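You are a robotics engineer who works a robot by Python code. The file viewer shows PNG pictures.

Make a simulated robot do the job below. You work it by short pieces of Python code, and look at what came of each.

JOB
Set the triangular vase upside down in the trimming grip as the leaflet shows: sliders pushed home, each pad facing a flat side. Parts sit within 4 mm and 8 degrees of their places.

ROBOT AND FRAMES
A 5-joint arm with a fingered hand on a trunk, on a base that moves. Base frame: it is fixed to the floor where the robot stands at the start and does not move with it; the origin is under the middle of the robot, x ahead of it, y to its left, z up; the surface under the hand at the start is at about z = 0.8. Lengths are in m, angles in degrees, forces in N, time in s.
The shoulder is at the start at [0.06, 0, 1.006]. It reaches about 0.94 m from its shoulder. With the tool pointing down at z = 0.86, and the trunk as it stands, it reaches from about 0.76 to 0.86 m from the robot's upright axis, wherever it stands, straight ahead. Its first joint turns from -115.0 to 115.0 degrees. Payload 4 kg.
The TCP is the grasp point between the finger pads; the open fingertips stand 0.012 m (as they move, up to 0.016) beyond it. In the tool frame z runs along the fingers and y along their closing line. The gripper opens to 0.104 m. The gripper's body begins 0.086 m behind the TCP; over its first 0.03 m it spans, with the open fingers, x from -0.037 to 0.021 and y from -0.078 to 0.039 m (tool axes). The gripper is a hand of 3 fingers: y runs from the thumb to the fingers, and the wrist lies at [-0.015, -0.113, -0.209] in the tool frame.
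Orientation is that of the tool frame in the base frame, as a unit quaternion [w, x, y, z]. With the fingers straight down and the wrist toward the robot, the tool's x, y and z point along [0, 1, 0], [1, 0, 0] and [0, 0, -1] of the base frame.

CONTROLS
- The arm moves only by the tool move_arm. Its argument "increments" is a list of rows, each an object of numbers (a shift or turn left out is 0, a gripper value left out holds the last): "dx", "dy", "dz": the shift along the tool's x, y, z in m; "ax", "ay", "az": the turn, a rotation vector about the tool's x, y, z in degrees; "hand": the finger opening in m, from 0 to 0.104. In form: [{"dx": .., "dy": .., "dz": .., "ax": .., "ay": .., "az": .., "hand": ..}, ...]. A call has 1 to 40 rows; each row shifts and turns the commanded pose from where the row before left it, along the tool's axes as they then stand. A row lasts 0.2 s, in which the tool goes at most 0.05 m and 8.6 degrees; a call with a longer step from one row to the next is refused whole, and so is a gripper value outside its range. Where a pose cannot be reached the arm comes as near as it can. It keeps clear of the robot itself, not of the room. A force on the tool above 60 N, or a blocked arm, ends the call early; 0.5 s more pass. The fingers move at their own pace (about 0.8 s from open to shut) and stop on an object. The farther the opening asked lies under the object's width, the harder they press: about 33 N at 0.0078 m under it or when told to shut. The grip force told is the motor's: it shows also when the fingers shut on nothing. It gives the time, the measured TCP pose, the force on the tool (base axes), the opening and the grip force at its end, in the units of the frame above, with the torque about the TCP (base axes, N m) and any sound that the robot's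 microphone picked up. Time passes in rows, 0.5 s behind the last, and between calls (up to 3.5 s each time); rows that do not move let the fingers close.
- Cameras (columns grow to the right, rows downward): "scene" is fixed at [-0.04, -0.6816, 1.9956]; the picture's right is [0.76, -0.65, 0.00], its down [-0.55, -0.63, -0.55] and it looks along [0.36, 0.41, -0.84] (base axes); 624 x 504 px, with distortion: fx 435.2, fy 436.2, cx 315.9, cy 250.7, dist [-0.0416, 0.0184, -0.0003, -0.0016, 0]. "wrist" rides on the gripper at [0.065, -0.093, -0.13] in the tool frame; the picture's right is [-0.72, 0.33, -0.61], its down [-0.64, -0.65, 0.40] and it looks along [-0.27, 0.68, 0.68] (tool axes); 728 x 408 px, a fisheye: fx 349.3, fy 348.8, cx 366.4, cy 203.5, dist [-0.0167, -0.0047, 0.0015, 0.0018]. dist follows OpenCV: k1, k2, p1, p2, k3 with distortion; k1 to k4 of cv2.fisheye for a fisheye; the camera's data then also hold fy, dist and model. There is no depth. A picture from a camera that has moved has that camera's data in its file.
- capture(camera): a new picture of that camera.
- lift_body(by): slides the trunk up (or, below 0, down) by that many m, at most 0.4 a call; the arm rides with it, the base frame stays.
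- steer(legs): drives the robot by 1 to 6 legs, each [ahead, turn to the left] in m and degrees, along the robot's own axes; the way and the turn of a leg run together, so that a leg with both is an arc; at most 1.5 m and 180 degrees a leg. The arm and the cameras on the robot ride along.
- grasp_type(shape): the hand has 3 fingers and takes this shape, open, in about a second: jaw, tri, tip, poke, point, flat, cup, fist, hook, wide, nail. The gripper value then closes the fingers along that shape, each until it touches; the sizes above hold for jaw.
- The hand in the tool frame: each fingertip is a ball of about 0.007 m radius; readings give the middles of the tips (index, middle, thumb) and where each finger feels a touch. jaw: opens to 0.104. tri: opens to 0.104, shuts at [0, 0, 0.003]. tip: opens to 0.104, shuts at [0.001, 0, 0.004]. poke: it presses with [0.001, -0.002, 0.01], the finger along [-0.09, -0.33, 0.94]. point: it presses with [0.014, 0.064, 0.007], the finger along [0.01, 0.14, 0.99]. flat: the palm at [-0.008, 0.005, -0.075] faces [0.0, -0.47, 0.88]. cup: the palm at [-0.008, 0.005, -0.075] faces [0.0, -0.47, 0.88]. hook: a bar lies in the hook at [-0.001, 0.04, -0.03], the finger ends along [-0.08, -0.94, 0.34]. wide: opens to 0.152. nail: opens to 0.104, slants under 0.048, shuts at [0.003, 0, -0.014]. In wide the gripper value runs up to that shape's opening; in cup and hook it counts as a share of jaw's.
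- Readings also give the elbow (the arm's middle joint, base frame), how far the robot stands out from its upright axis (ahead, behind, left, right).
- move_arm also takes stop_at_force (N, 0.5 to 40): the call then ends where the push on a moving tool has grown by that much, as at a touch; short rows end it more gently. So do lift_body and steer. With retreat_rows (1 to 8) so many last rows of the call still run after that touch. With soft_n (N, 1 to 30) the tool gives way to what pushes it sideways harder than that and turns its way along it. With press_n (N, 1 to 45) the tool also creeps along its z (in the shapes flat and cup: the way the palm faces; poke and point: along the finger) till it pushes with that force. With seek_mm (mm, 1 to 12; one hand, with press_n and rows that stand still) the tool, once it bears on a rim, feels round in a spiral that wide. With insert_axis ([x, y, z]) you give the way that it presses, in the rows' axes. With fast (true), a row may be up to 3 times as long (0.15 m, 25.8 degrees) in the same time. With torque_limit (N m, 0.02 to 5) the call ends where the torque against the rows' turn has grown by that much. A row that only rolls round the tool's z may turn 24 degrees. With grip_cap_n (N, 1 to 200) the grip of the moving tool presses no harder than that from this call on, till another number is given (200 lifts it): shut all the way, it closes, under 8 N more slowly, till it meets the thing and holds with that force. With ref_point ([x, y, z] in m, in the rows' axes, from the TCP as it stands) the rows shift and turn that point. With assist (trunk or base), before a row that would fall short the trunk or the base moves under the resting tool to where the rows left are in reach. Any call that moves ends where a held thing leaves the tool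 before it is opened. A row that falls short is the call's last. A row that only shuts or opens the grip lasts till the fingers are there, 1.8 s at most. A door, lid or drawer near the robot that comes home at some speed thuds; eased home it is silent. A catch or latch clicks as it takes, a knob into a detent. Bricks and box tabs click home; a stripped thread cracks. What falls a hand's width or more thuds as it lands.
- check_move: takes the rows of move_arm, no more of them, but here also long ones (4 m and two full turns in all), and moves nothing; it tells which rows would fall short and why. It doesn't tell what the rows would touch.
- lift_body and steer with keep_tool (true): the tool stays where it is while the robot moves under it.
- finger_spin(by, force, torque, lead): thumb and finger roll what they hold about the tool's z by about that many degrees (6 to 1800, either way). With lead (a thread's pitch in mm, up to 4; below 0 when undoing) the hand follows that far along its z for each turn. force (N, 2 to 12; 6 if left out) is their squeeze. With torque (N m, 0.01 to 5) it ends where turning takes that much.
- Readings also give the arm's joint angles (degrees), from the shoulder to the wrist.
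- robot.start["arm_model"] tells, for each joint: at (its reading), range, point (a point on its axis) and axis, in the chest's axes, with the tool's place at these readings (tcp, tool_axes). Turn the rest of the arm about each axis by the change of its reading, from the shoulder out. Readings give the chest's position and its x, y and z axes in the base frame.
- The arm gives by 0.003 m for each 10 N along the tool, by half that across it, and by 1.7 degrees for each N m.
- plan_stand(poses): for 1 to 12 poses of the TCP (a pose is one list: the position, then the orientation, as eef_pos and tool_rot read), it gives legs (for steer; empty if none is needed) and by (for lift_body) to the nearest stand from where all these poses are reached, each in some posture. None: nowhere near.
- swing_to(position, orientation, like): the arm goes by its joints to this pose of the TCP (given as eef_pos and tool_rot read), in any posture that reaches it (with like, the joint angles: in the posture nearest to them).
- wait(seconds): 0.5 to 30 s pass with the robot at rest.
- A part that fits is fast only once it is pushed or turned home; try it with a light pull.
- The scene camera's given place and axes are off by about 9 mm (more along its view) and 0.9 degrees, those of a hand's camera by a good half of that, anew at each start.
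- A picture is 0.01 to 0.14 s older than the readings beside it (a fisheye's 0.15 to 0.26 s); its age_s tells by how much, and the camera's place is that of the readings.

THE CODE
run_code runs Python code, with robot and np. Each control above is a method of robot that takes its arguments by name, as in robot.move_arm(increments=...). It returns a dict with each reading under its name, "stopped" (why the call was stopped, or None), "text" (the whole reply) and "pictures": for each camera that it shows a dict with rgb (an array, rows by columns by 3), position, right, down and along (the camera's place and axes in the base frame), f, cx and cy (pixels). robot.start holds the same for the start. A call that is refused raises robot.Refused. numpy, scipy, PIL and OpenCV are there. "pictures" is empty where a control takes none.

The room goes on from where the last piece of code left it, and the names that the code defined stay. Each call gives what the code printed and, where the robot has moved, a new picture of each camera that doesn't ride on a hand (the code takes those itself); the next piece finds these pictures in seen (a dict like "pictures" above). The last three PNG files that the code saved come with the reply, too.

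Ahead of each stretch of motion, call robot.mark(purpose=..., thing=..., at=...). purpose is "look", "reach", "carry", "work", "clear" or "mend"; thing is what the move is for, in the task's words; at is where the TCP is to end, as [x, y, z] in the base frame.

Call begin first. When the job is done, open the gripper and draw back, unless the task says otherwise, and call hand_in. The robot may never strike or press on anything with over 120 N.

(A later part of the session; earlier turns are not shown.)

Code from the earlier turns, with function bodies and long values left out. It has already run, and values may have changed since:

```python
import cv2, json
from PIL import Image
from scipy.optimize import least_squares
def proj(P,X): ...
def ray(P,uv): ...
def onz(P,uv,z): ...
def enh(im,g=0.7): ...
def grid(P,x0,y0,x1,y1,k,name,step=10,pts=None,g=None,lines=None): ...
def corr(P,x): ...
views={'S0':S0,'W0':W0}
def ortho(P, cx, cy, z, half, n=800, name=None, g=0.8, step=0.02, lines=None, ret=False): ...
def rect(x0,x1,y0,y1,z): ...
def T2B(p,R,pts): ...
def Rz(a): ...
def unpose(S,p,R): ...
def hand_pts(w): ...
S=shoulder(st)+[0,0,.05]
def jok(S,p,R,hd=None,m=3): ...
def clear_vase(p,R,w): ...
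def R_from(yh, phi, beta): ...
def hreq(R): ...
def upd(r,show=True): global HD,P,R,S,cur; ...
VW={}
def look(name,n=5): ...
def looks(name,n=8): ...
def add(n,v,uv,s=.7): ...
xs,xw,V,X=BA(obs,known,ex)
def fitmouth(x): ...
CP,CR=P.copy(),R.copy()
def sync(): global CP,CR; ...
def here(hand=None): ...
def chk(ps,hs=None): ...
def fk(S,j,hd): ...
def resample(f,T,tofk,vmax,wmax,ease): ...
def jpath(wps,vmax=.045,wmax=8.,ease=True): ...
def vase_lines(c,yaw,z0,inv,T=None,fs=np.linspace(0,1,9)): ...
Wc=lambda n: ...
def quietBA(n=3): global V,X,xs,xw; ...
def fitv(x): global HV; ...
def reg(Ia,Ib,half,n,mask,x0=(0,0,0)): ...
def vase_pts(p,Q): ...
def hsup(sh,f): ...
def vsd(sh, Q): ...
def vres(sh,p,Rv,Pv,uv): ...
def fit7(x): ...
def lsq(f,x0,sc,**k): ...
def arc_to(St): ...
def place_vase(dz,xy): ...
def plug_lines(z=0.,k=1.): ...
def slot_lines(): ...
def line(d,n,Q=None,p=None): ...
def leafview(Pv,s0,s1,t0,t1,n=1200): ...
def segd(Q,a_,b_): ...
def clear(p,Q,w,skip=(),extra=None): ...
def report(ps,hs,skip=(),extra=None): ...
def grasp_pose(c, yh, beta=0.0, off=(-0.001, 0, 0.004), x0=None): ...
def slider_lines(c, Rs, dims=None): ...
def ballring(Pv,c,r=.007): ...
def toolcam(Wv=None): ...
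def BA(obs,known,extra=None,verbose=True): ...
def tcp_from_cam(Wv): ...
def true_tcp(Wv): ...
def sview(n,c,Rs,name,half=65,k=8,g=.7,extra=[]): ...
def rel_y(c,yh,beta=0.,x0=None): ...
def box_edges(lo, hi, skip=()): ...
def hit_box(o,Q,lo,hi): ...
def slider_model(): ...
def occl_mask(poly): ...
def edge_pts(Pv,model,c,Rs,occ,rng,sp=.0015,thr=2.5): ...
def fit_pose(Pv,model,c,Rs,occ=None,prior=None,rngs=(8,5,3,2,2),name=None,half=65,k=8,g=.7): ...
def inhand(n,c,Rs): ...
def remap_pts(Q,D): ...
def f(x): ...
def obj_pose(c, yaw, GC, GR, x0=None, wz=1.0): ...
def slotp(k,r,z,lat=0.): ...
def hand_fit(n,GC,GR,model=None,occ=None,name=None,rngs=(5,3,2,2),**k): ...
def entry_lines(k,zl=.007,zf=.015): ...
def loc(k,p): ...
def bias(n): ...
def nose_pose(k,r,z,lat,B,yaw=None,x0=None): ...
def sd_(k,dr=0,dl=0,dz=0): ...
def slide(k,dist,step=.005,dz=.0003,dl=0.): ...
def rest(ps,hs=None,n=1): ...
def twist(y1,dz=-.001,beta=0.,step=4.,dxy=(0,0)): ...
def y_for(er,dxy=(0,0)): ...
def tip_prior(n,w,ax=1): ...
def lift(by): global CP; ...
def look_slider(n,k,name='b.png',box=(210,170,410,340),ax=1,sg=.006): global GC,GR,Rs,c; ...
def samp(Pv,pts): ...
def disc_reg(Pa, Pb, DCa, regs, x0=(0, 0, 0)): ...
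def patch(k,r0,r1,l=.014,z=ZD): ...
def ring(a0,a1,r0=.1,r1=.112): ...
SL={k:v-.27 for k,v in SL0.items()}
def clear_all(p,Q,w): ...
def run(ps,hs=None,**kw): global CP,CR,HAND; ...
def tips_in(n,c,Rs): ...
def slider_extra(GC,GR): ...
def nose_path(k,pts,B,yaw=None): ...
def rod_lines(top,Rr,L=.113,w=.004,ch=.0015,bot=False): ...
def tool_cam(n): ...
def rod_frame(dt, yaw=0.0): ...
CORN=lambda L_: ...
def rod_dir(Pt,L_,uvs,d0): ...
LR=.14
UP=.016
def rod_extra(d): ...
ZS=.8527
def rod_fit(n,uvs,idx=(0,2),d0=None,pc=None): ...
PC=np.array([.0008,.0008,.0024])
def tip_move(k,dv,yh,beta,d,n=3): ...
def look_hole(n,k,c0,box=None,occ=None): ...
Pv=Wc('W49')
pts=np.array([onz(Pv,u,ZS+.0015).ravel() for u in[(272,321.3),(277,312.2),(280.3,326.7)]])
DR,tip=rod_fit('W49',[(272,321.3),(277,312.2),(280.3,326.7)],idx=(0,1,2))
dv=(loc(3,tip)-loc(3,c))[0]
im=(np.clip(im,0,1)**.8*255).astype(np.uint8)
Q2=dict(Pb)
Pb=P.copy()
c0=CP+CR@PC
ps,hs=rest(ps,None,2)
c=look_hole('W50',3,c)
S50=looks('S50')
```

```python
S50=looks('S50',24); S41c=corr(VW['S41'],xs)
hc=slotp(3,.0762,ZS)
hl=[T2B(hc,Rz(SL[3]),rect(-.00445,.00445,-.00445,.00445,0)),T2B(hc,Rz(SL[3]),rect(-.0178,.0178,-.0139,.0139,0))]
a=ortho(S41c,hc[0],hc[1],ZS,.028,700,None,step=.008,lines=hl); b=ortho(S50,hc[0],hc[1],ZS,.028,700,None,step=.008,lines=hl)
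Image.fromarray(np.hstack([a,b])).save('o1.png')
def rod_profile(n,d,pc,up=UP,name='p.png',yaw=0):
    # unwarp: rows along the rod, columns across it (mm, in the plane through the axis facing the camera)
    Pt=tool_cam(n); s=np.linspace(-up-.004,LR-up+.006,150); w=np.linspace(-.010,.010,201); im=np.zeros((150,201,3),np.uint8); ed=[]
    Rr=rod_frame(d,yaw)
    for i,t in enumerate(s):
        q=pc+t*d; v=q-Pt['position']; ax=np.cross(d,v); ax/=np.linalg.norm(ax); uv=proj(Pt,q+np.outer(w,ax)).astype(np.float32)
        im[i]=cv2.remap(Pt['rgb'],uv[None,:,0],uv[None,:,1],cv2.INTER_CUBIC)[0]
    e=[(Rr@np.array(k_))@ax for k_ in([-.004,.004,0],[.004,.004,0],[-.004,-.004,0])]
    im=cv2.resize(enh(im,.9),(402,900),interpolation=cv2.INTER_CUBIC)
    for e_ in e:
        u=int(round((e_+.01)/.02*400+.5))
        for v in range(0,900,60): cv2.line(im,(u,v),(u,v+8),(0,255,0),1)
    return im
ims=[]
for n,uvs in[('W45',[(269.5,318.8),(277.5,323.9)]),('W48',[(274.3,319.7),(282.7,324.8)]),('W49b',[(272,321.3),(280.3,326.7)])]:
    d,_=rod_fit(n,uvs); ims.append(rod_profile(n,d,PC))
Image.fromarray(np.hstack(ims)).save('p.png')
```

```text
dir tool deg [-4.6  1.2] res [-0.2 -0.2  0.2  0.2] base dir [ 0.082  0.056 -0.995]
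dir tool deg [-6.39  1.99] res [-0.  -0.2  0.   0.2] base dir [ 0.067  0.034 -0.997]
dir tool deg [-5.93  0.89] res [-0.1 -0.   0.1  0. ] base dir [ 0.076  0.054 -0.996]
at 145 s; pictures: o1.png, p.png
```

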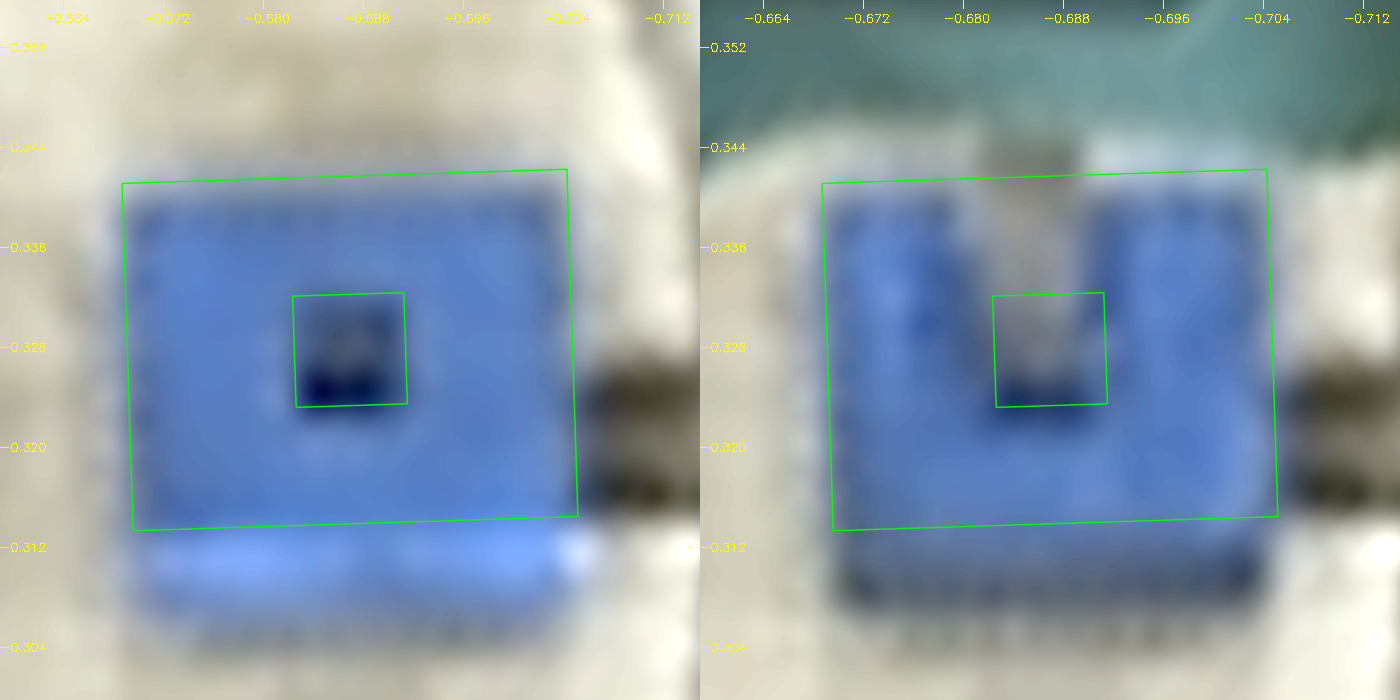

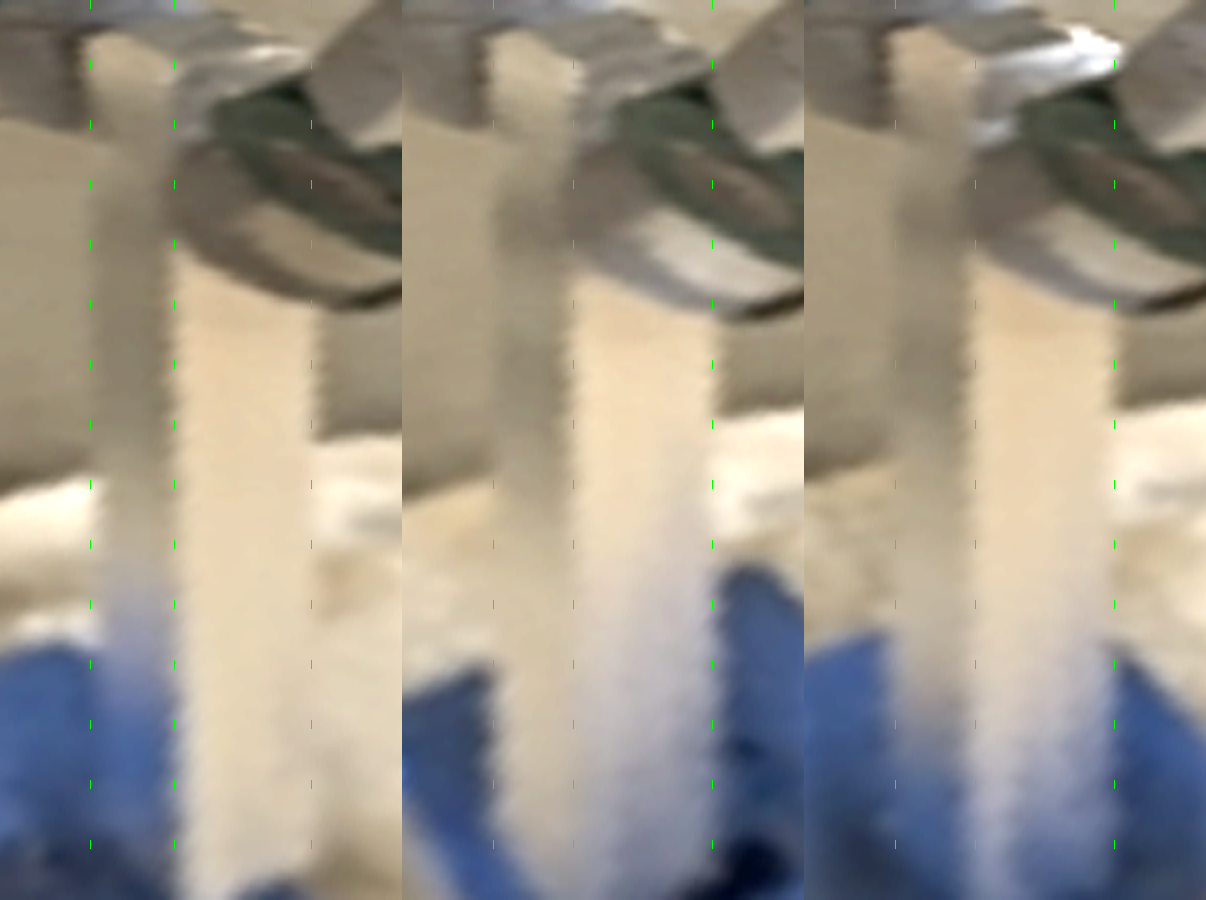

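```python
robot.mark(purpose='mend',thing='first rod',at=[float(v) for v in slotp(3,.0765,.975)])
ps=[line(sd_(3,*v),1)[0] for v in[(0,0,.0008),(.0005,0,.002),(.0014,-.0004,.0024),(.0014,-.0004,.0024)]]; ps,hs=rest(ps,None,2)
r=run(ps,[0.]*len(ps),grip_cap_n=10)
def both(n,k,c0,ref='S41'):
    c=look_hole(n,k,c0); Sx=looks('S'+n,16); hc=slotp(k,.0762,ZS)
    hl=[T2B(hc,Rz(SL[k]),rect(-.00445,.00445,-.00445,.00445,0))]
    a=ortho(Sx,hc[0],hc[1],ZS,.024,700,None,step=.004,lines=hl)
    b=ortho(Wc(n),c[0],c[1],ZS,.024,700,None,step=.004,lines=[T2B(c,Rz(SL[k]),l) for l in(rect(-.00445,.00445,-.00445,.00445,0),rect(-.0178,.0178,-.0139,.0139,0))])
    Image.fromarray(np.hstack([a,b])).save('o1.png'); return c
c=both('W51',3,c)
```

```text
t 146.3 stop None P [ 0.3266 -0.6858  0.9759] herho [-72.3  55.   19.6  -0.2] S [ 0.1164 -0.1086  1.1942] base [0.0778, -0.0647, -47.6]
  F [0.2, 0.1, -1.5] T [0.01, 0.0, 0.0] gap 0.0101 grip 10.0 J [25.1, 39.8, 0.0, 100.3, 0.0, 4.9, 19.4]
  | mean force: [-0.17, -0.05, -0.68]
  | touch: [[0.0012, 0.0046, 0.0026], -, [0.0005, -0.003, 0.002]]
  | joints allow a turn about the tool's z of: [0.0, 0.0]
  off aim mm [0.9 1.4 1. ] deg [-0.04  0.22  0.18]
fit n 58 rms 0.33 c [ 0.3278 -0.6837  0.8527] yaw,pitch,roll [-88.15   0.    -0.  ]
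hole [[0.073  0.0001 0.8527]]
at 146 s; pictures: scene, f.png, b.png, o1.png
```

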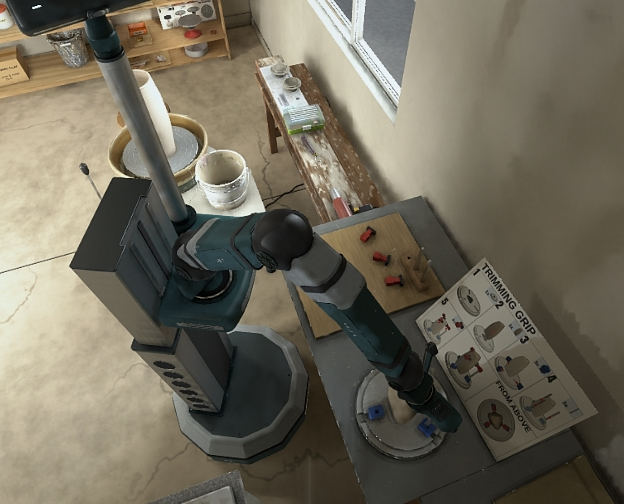

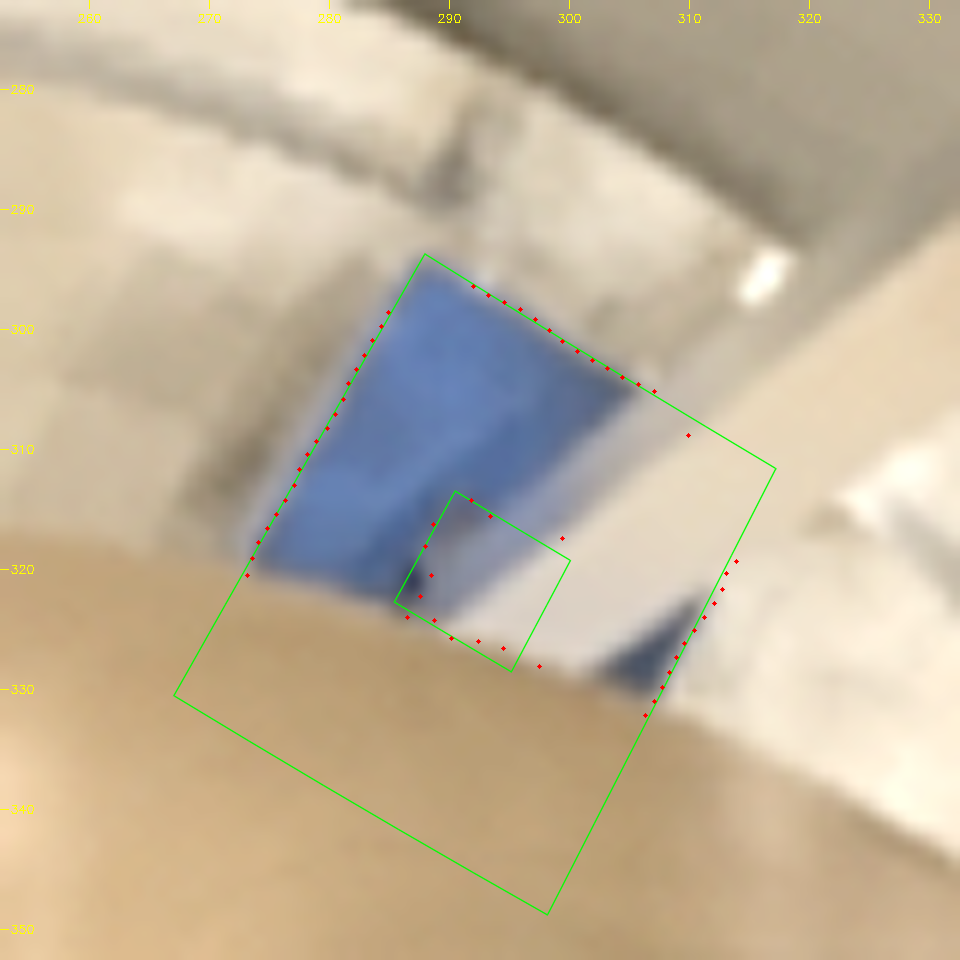

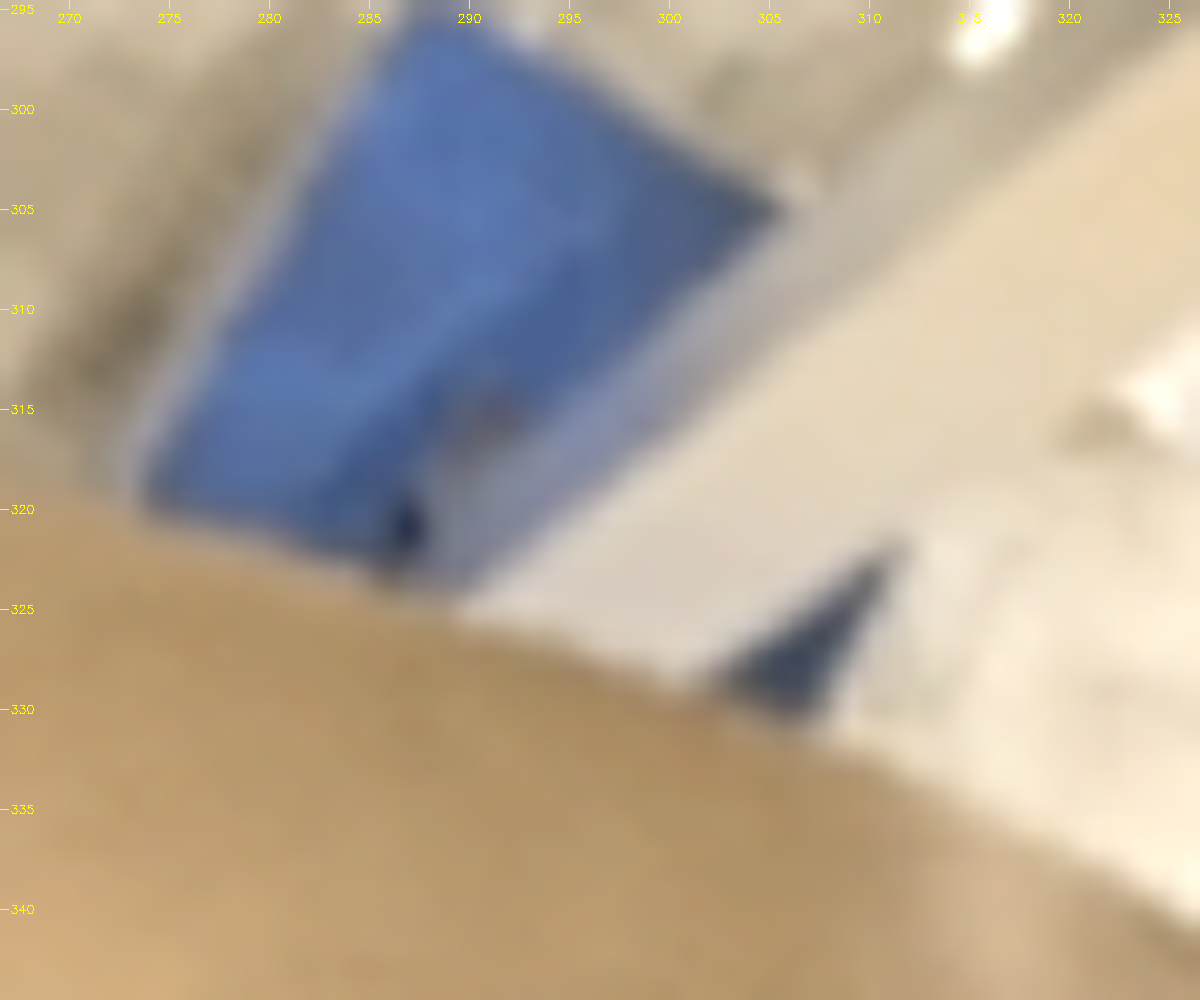

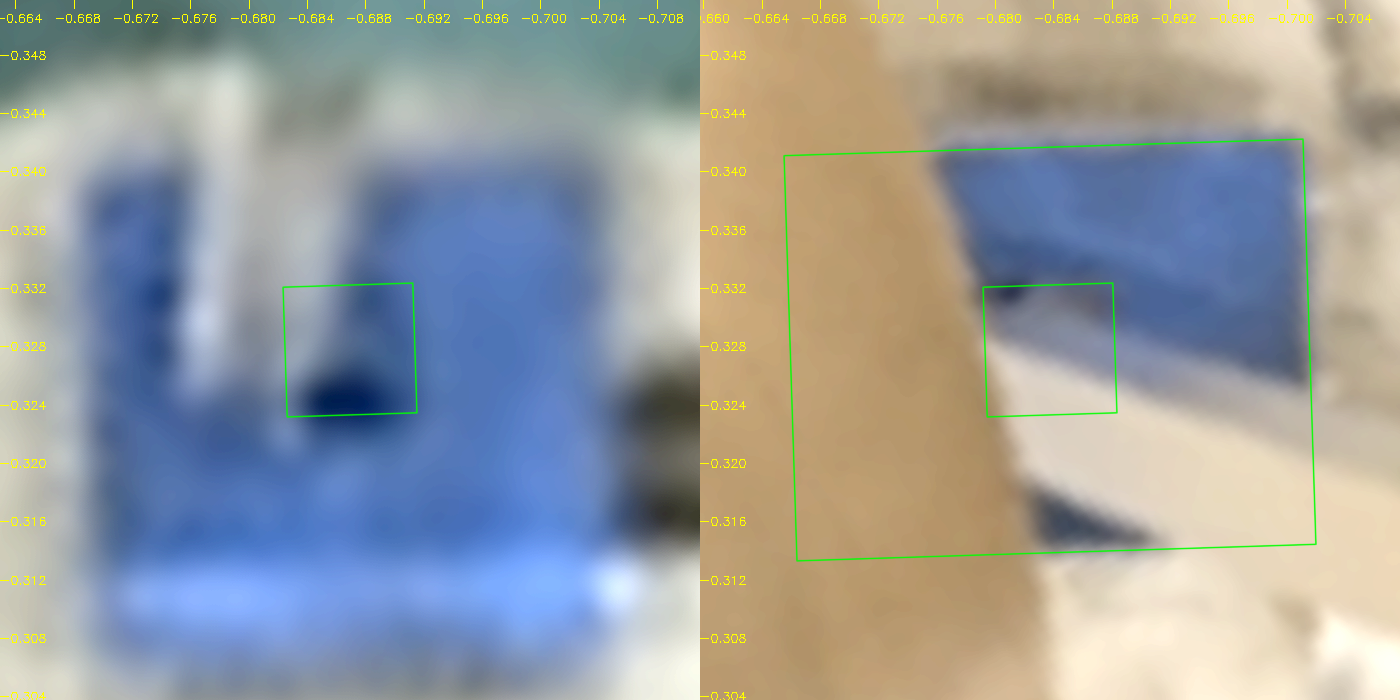

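```python
grid(tool_cam('W51'),270,230,410,340,10,'a.png',g=.8)
grid(corr(VW['SW51'],xs),412,408,442,440,30,'s.png',g=.8,step=2)
print(cur['fingertips'])
```

```text
[[0.0012, 0.0088, 0.0028], [-0.0083, -0.0017, -0.058], [0.0002, -0.0081, 0.0018]]
at 146 s; pictures: a.png, s.png
```

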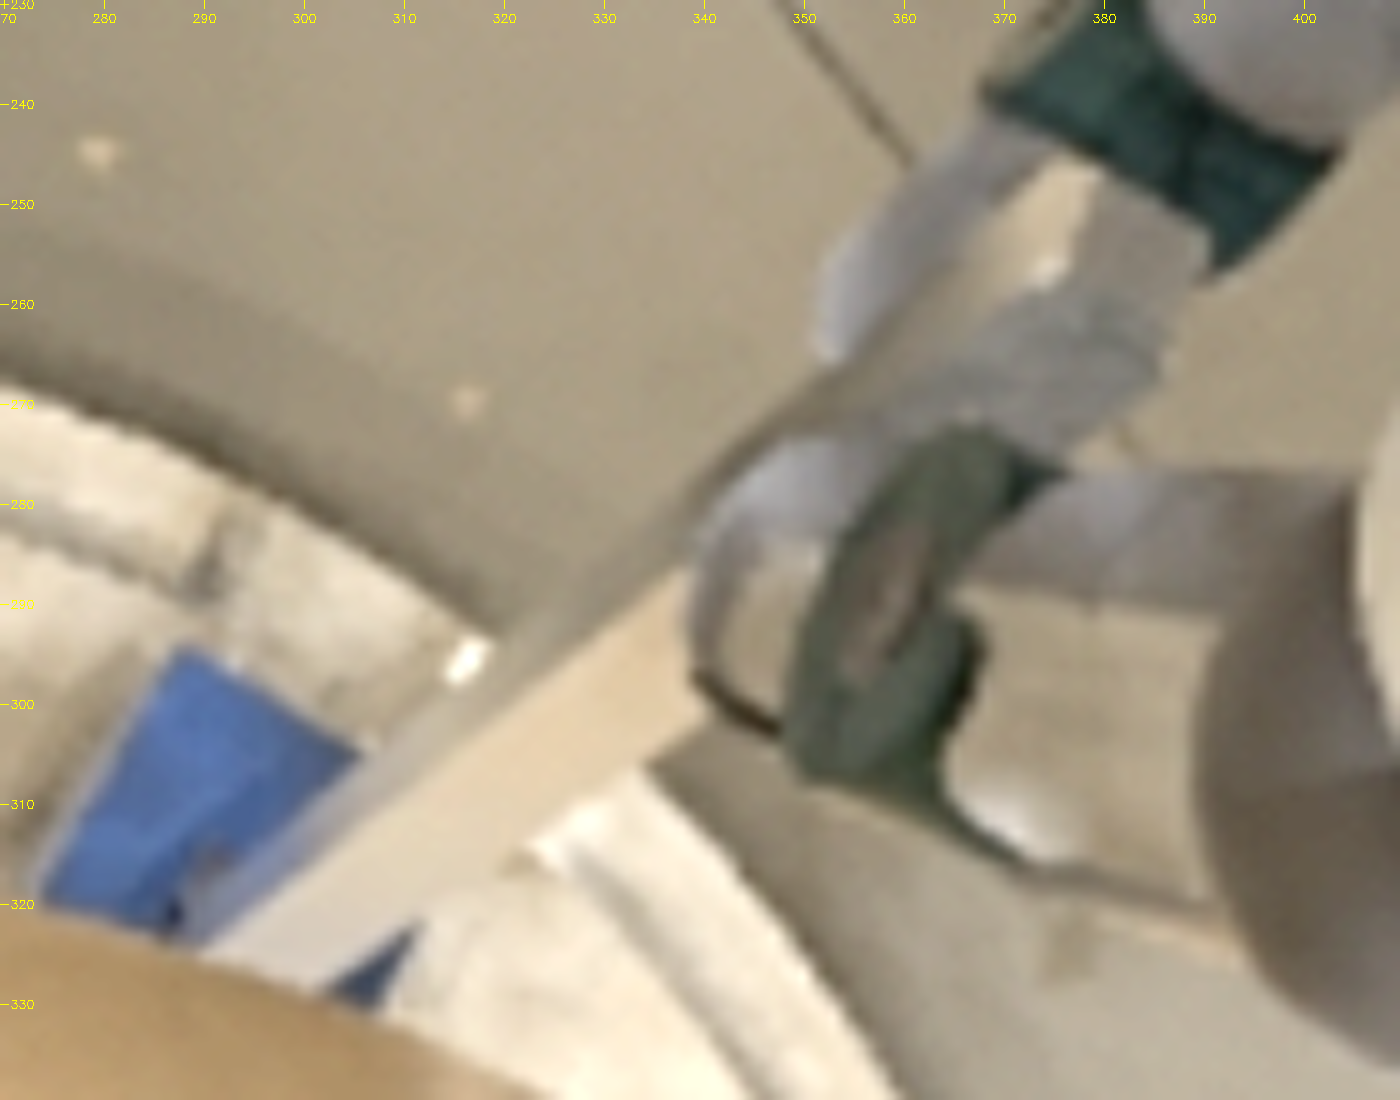

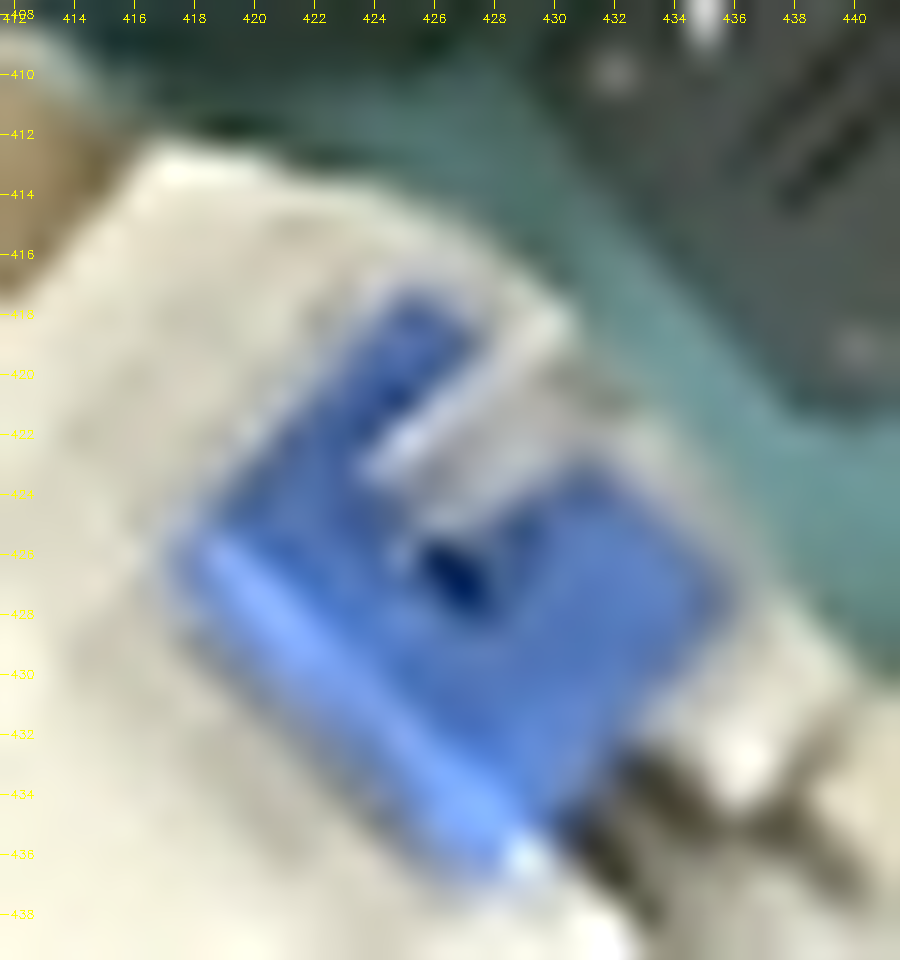

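```python
EDG={'n':(-.004,.004),'u':(.004,.004),'l':(-.004,-.004)}
def rod_full(n,E,top=None,tipc=None,x0=None,extra=None,show=True,box=(260,230,410,345),k=9):
    Pt=tool_cam(n); p_,Q_=tcp_from_cam(views[n])
    def unp(x):
        d=np.array([np.tan(np.radians(x[2])),np.tan(np.radians(x[3])),1.]); d/=np.linalg.norm(d); pc=np.array([x[0]*1e-3,x[1]*1e-3,.0024]); return pc,d,rod_frame(d,x[4]),x[5]*1e-3
    def f(x):
        pc,d,Rr,up=unp(x); out=[]
        for k_,uvs in E.items():
            a_=pc+Rr@np.r_[EDG[k_],0]; nn=np.cross(a_-Pt['position'],d); nn/=np.linalg.norm(nn); out+=list(ray(Pt,np.array(uvs,float))@nn*349/.5)
        if top is not None: out+=list((proj(Pt,(pc-up*d)[None])[0]-top)/.8)
        else: out.append((x[5]-UP*1e3)/1.)
        if tipc is not None:
            for k_,u in tipc.items(): out+=list((proj(Pt,(pc+(LR-up-.0015)*d+Rr@np.r_[EDG[k_],0])[None])[0]-u)/.5)
        out+=[(x[1]-.6)/.4,(x[0]-.6)/2.,x[4]/15]
        if extra is not None: out+=list(extra(p_+Q_@(pc+(LR-up)*d)))
        return out
    so=least_squares(f,[.6,.6,-10,0,0,18] if x0 is None else x0,loss='soft_l1'); pc,d,Rr,up=unp(so.x); tip=p_+Q_@(pc+(LR-up)*d); Rb=Q_@Rr
    print('pc,tilt,yaw,up',so.x.round(2),'rms',np.sqrt(np.mean(so.fun**2)).round(2),'base dir',(Q_@d).round(3),'yaw base',np.degrees(np.arctan2(Rb[1,0],Rb[0,0])).round(1))
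    if show: grid(Pt,*box,k,'a.png',g=.8,lines=rod_lines(pc-up*d,Rr,LR,bot=True))
    return pc,d,up,so.x[4],tip
E={'u':[(305.8,305),(293,316.8),(321.5,291.7),(374,245.5)],'n':[(290,324.5),(310,307.7),(338,286)],'l':[(302,328.3),(311.5,321.5),(333.5,306),(340,301)]}
pc,d,up,yw,tip=rod_full('W51',E,top=(383,255.3),extra=lambda t:[(loc(3,t)[0,0]-loc(3,c)[0,0]+.007)/.0007]); print((loc(3,tip)-loc(3,c))*1e3)
```

```text
pc,tilt,yaw,up [  1.64   0.57 -11.04  -0.35   3.61  22.6 ] rms 0.6 base dir [-0.003  0.068 -0.998] yaw base -84.4
[[-7.0402 -0.2163  1.6867]]
at 146 s; pictures: a.png
```

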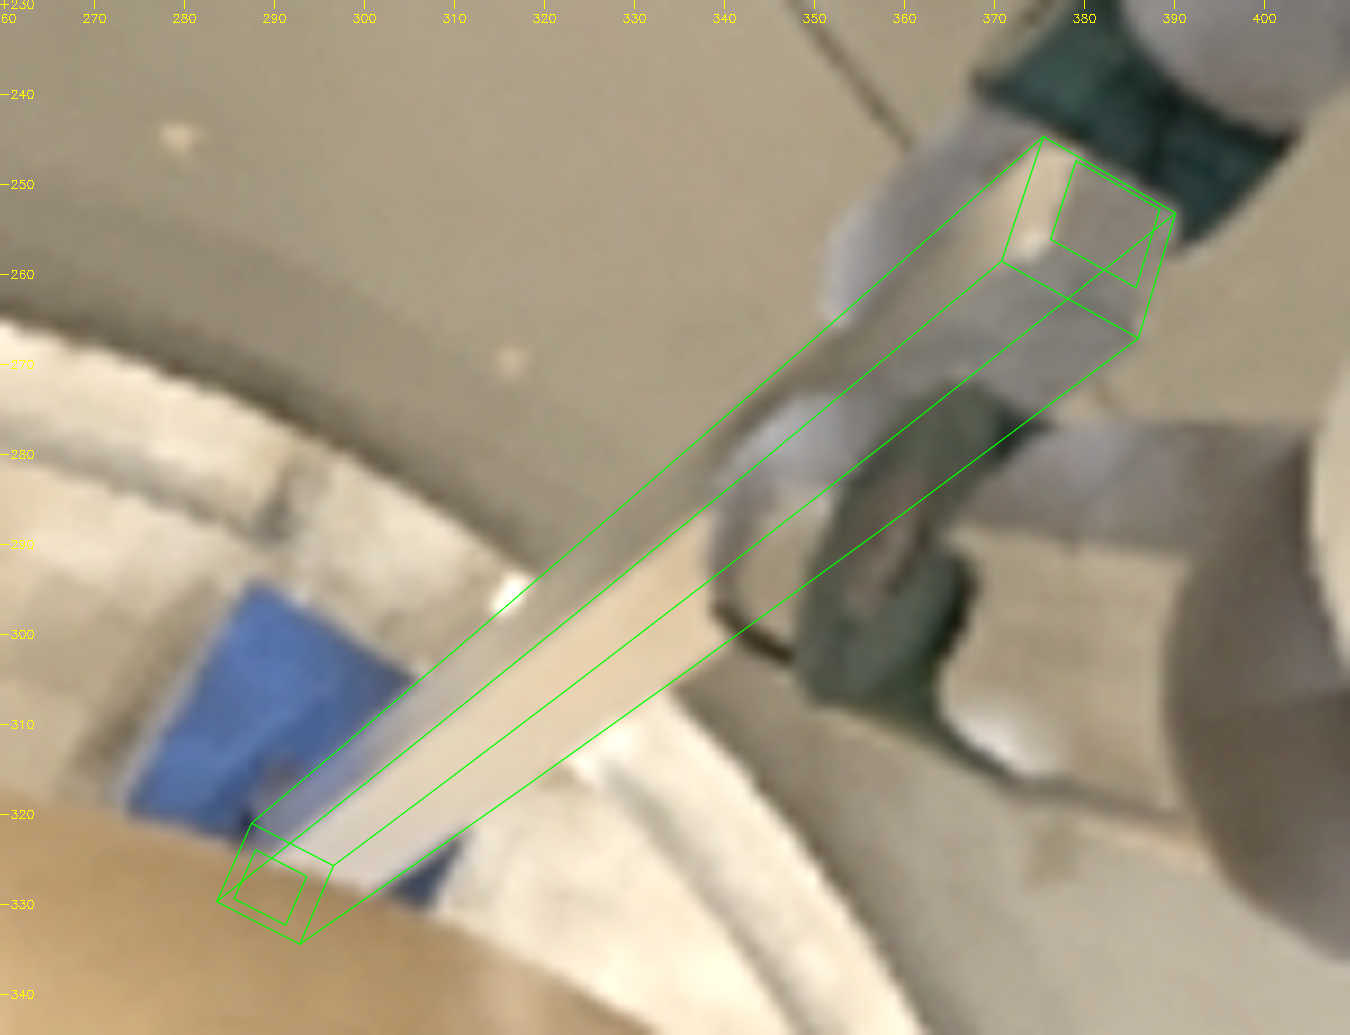

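```python
PC,DR,UP=pc,d,up; LP=LR-UP
ps=tip_move(3,(.007,.0002,.0004),SL[3]-3.3,1.8,DR,6); ps,hs=rest(ps,None,2)
print([clear_all(q,Q,.006)[0] for q,Q in ps])
r=run(ps,None)
c=both('W52',3,c)
grid(tool_cam('W52'),270,230,410,340,10,'a.png',g=.8)
```

```text
[16, 16, 16, 16, 16, 16, 16, 16]
t 148.0 stop None P [ 0.3199 -0.69    0.9764] herho [-73.2  52.6  23.   -0.1] S [ 0.1164 -0.1085  1.1942] base [0.0778, -0.0647, -47.6]
  F [-0.1, -0.7, -1.0] T [0.04, 0.01, 0.0] gap 0.0101 grip 10.6 J [25.8, 39.3, 0.0, 102.3, 0.0, 1.1, 23.1]
  | mean force: [0.16, 0.01, -0.78]
  | touch: [[0.0008, 0.0047, 0.0025], -, [0.0015, -0.0033, 0.0024]]
  | joints allow a turn about the tool's z of: [0.0, 0.0]
  off aim mm [-0.5  0.4  1.1] deg [-0.    0.12 -0.04]
fit n 56 rms 0.36 c [ 0.3284 -0.685   0.8527] yaw,pitch,roll [-88.08   0.    -0.  ]
hole [[0.0743 0.0006 0.8527]]
at 148 s; pictures: scene, b.png, o1.png, a.png
```

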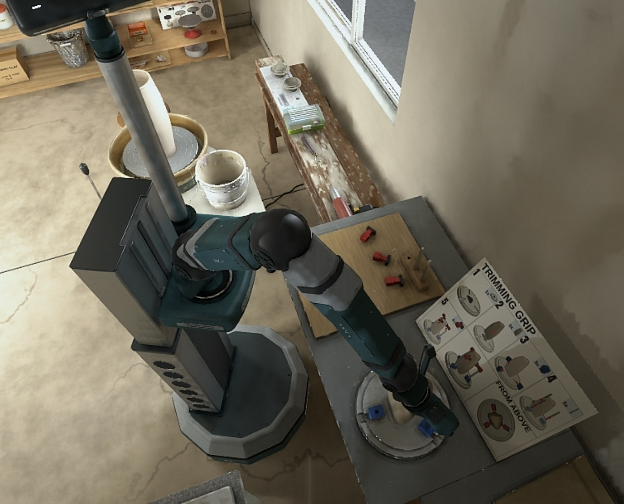

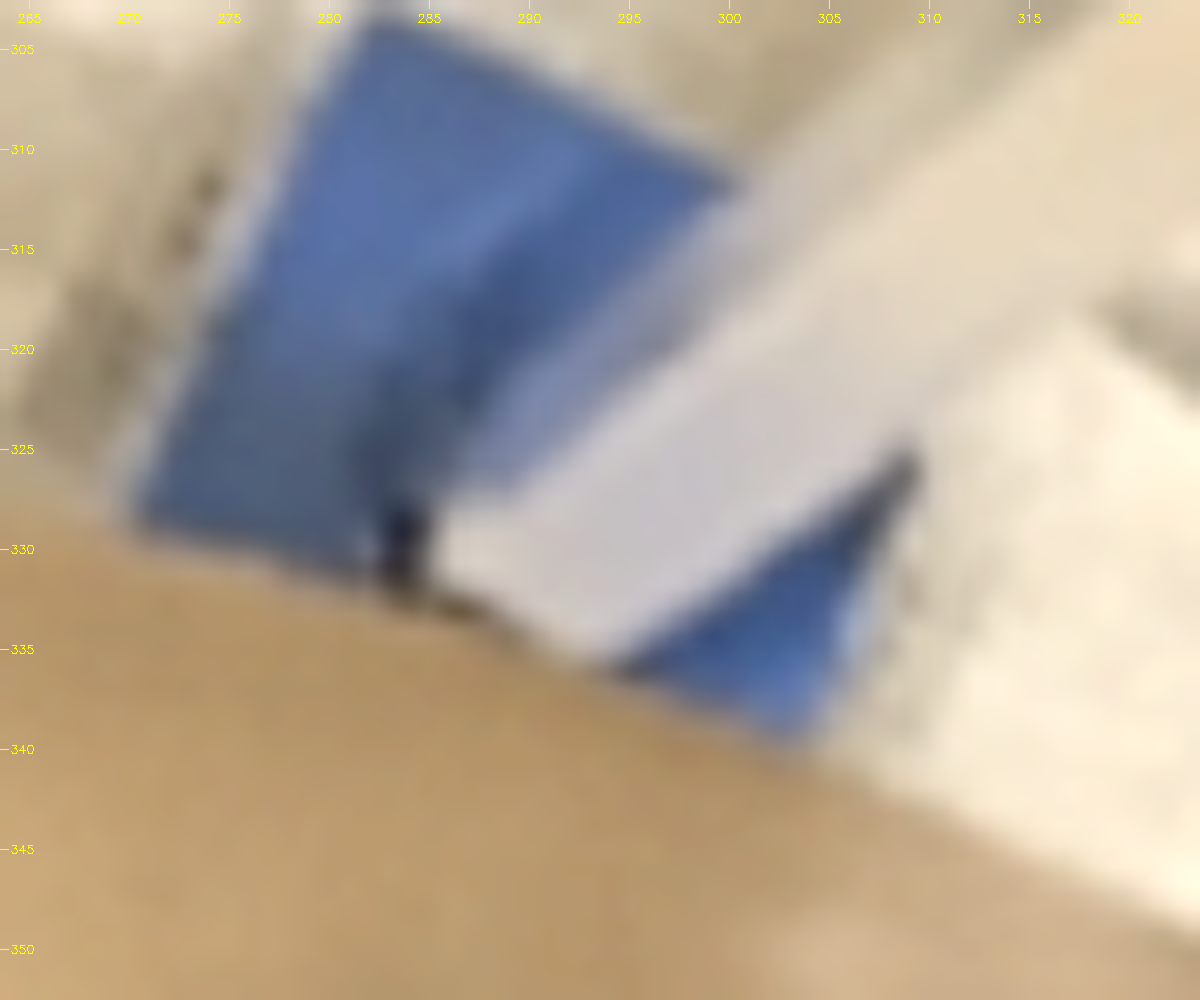

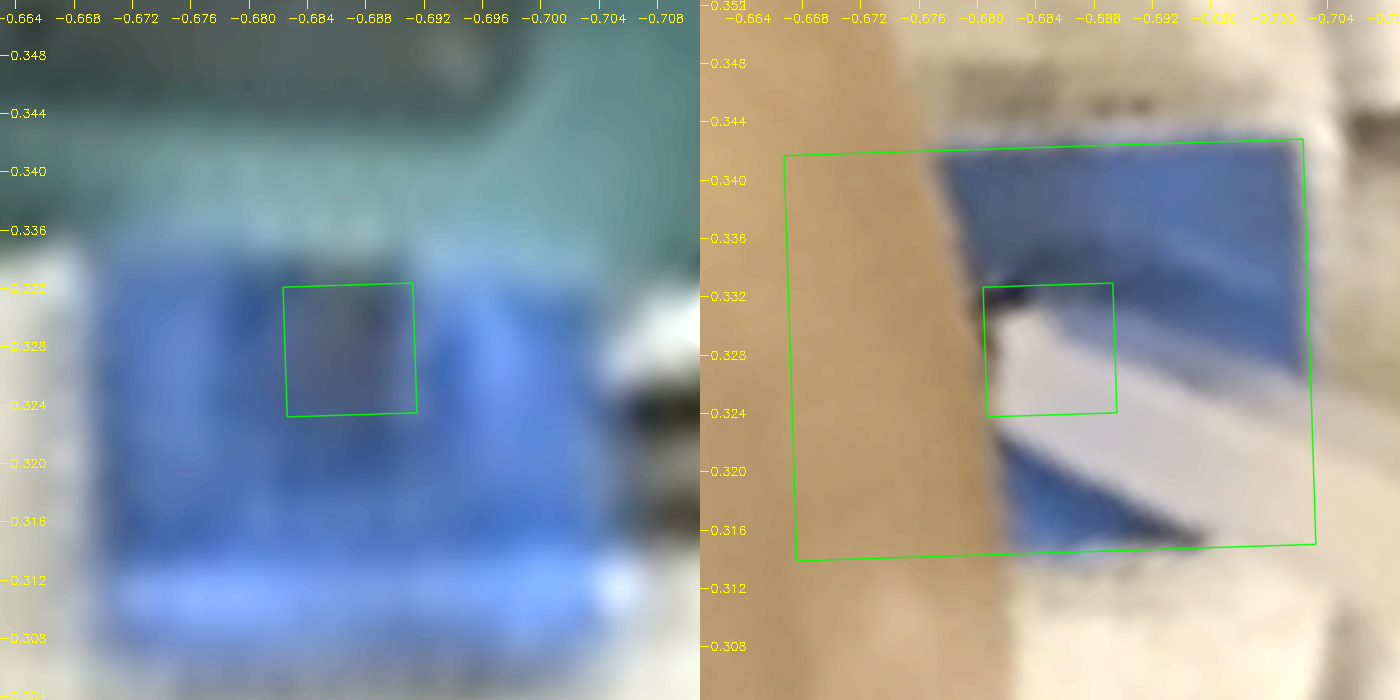

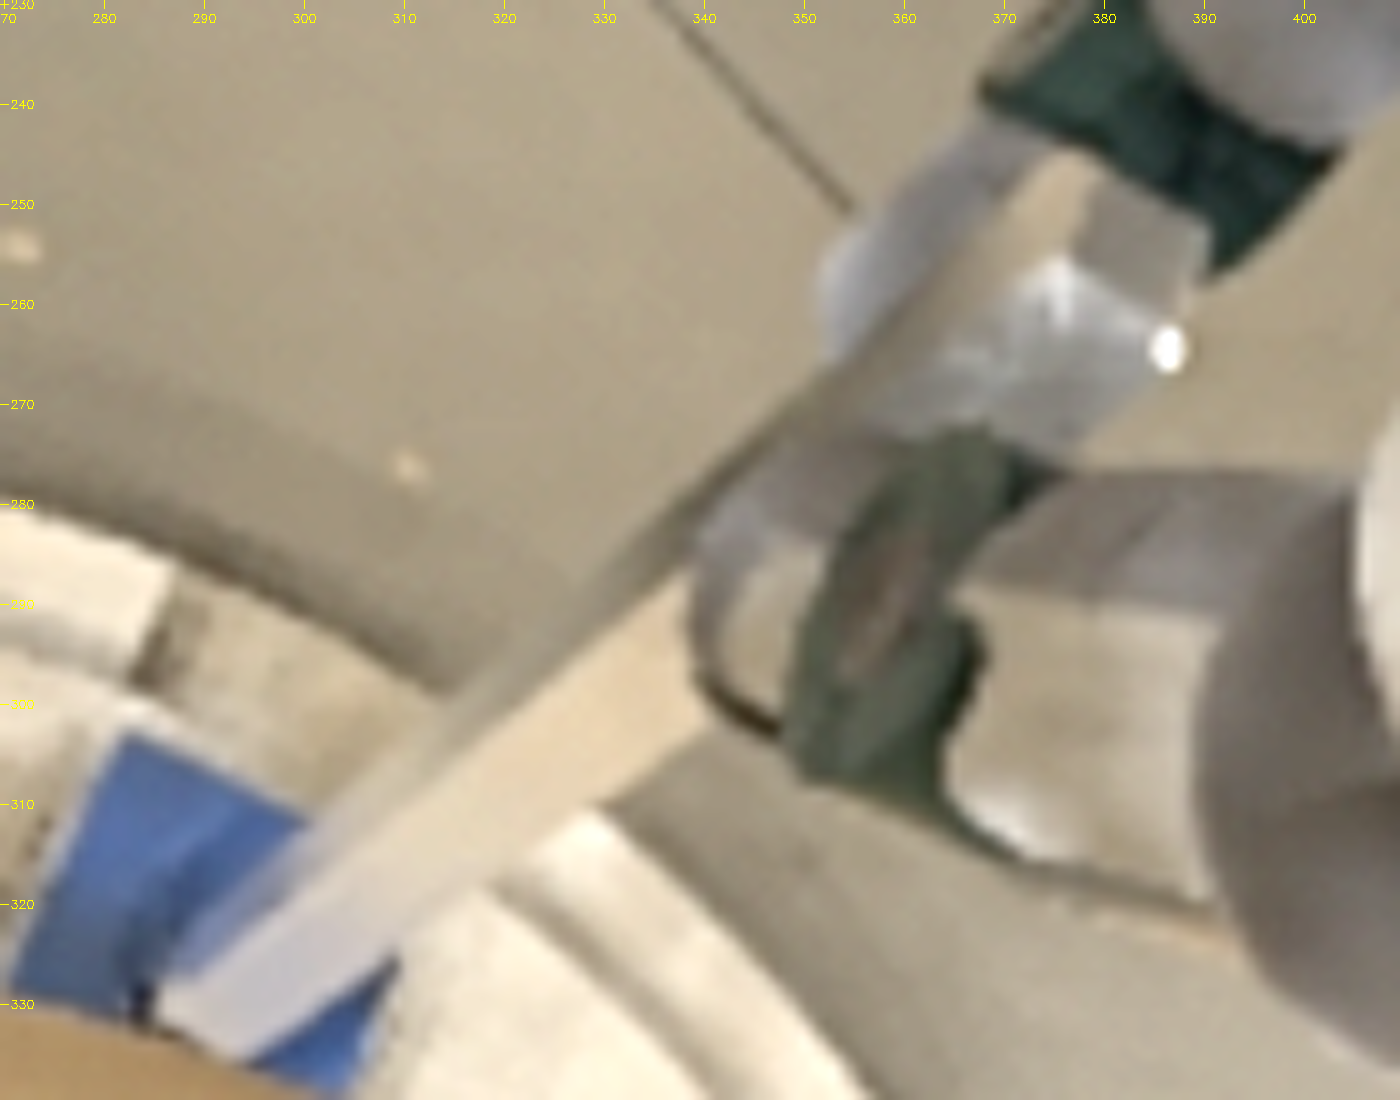

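```python
robot.mark(purpose='work',thing='first rod',at=[float(v) for v in slotp(3,.0765,.953)])
print('lean',(CR@DR).round(3))
def ins_path(k,yh,beta,rows):
    c0=CP+CR@PC; x=list(unpose(S,CP,CR)[1:3]); ps=[]
    for dr,dl,dz in rows:
        g,Q=grasp_pose(c0+sd_(k,dr,dl,dz),yh,beta,PC,x); x=g[3:]; ps.append((g[:3],Q))
    return ps
rows=[(.0004,.0005,0),(.0006,.0008,-.0003),(.0006,.0008,-.001),(.0006,.0008,-.002),(.0006,.0008,-.0032),(.0006,.0008,-.005),(.0003,.0015,-.0075),(-.0003,.003,-.0105),(-.001,.0043,-.014),(-.0015,.005,-.018),(-.0015,.005,-.0215),(-.0015,.005,-.0245),(-.0015,.005,-.027)]
ps=ins_path(3,SL[3]-3.3,1.8,rows); ps,hs=rest(ps)
print([clear_all(q,Q,.006)[0] for q,Q in ps]); Pb=P.copy()
r=run(ps,None,stop_at_force=2); print(P-Pb)
c=both('W53',3,c)
grid(tool_cam('W53'),270,230,410,340,10,'a.png',g=.8)
```

```text
lean [ 0.048  0.036 -0.998]
[17, 17, 17, 17, 16, 16, 15, 14, 12, 11, 10, 10, 9, 9]
t 149.9 stop stopped in row 7: the force on the tool changed by as much as was asked; the commanded pose now lies on the row's line, as far along as the tool got P [ 0.3217 -0.6885  0.9743] herho [-73.   52.7  23.2  -0.1] S [ 0.1163 -0.1084  1.1941] base [0.0778, -0.0647, -47.6]
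  F [0.0, -0.6, 1.0] T [-0.04, 0.06, 0.0] gap 0.0091 grip 9.6 J [25.8, 39.6, 0.0, 102.2, 0.0, 0.8, 23.1]
  | touch: [[0.0013, 0.0054, 0.0037], -, [0.001, -0.0029, 0.002]]
  | joints allow a turn about the tool's z of: [0.0, 0.0]
  | stopped in row 7: the force on the tool changed by as much as was asked; the commanded pose now lies on the row's line, as far along as the tool got
  off aim mm [-3.7  0.2 26.1] deg [ 0.12  0.39 -0.02]
[ 0.0018  0.0015 -0.0021]
fit n 56 rms 0.31 c [ 0.3275 -0.6842  0.8527] yaw,pitch,roll [-88.32  -0.    -0.  ]
hole [[ 0.0735 -0.0002  0.8527]]
at 150 s; pictures: scene, b.png, o1.png, a.png
```

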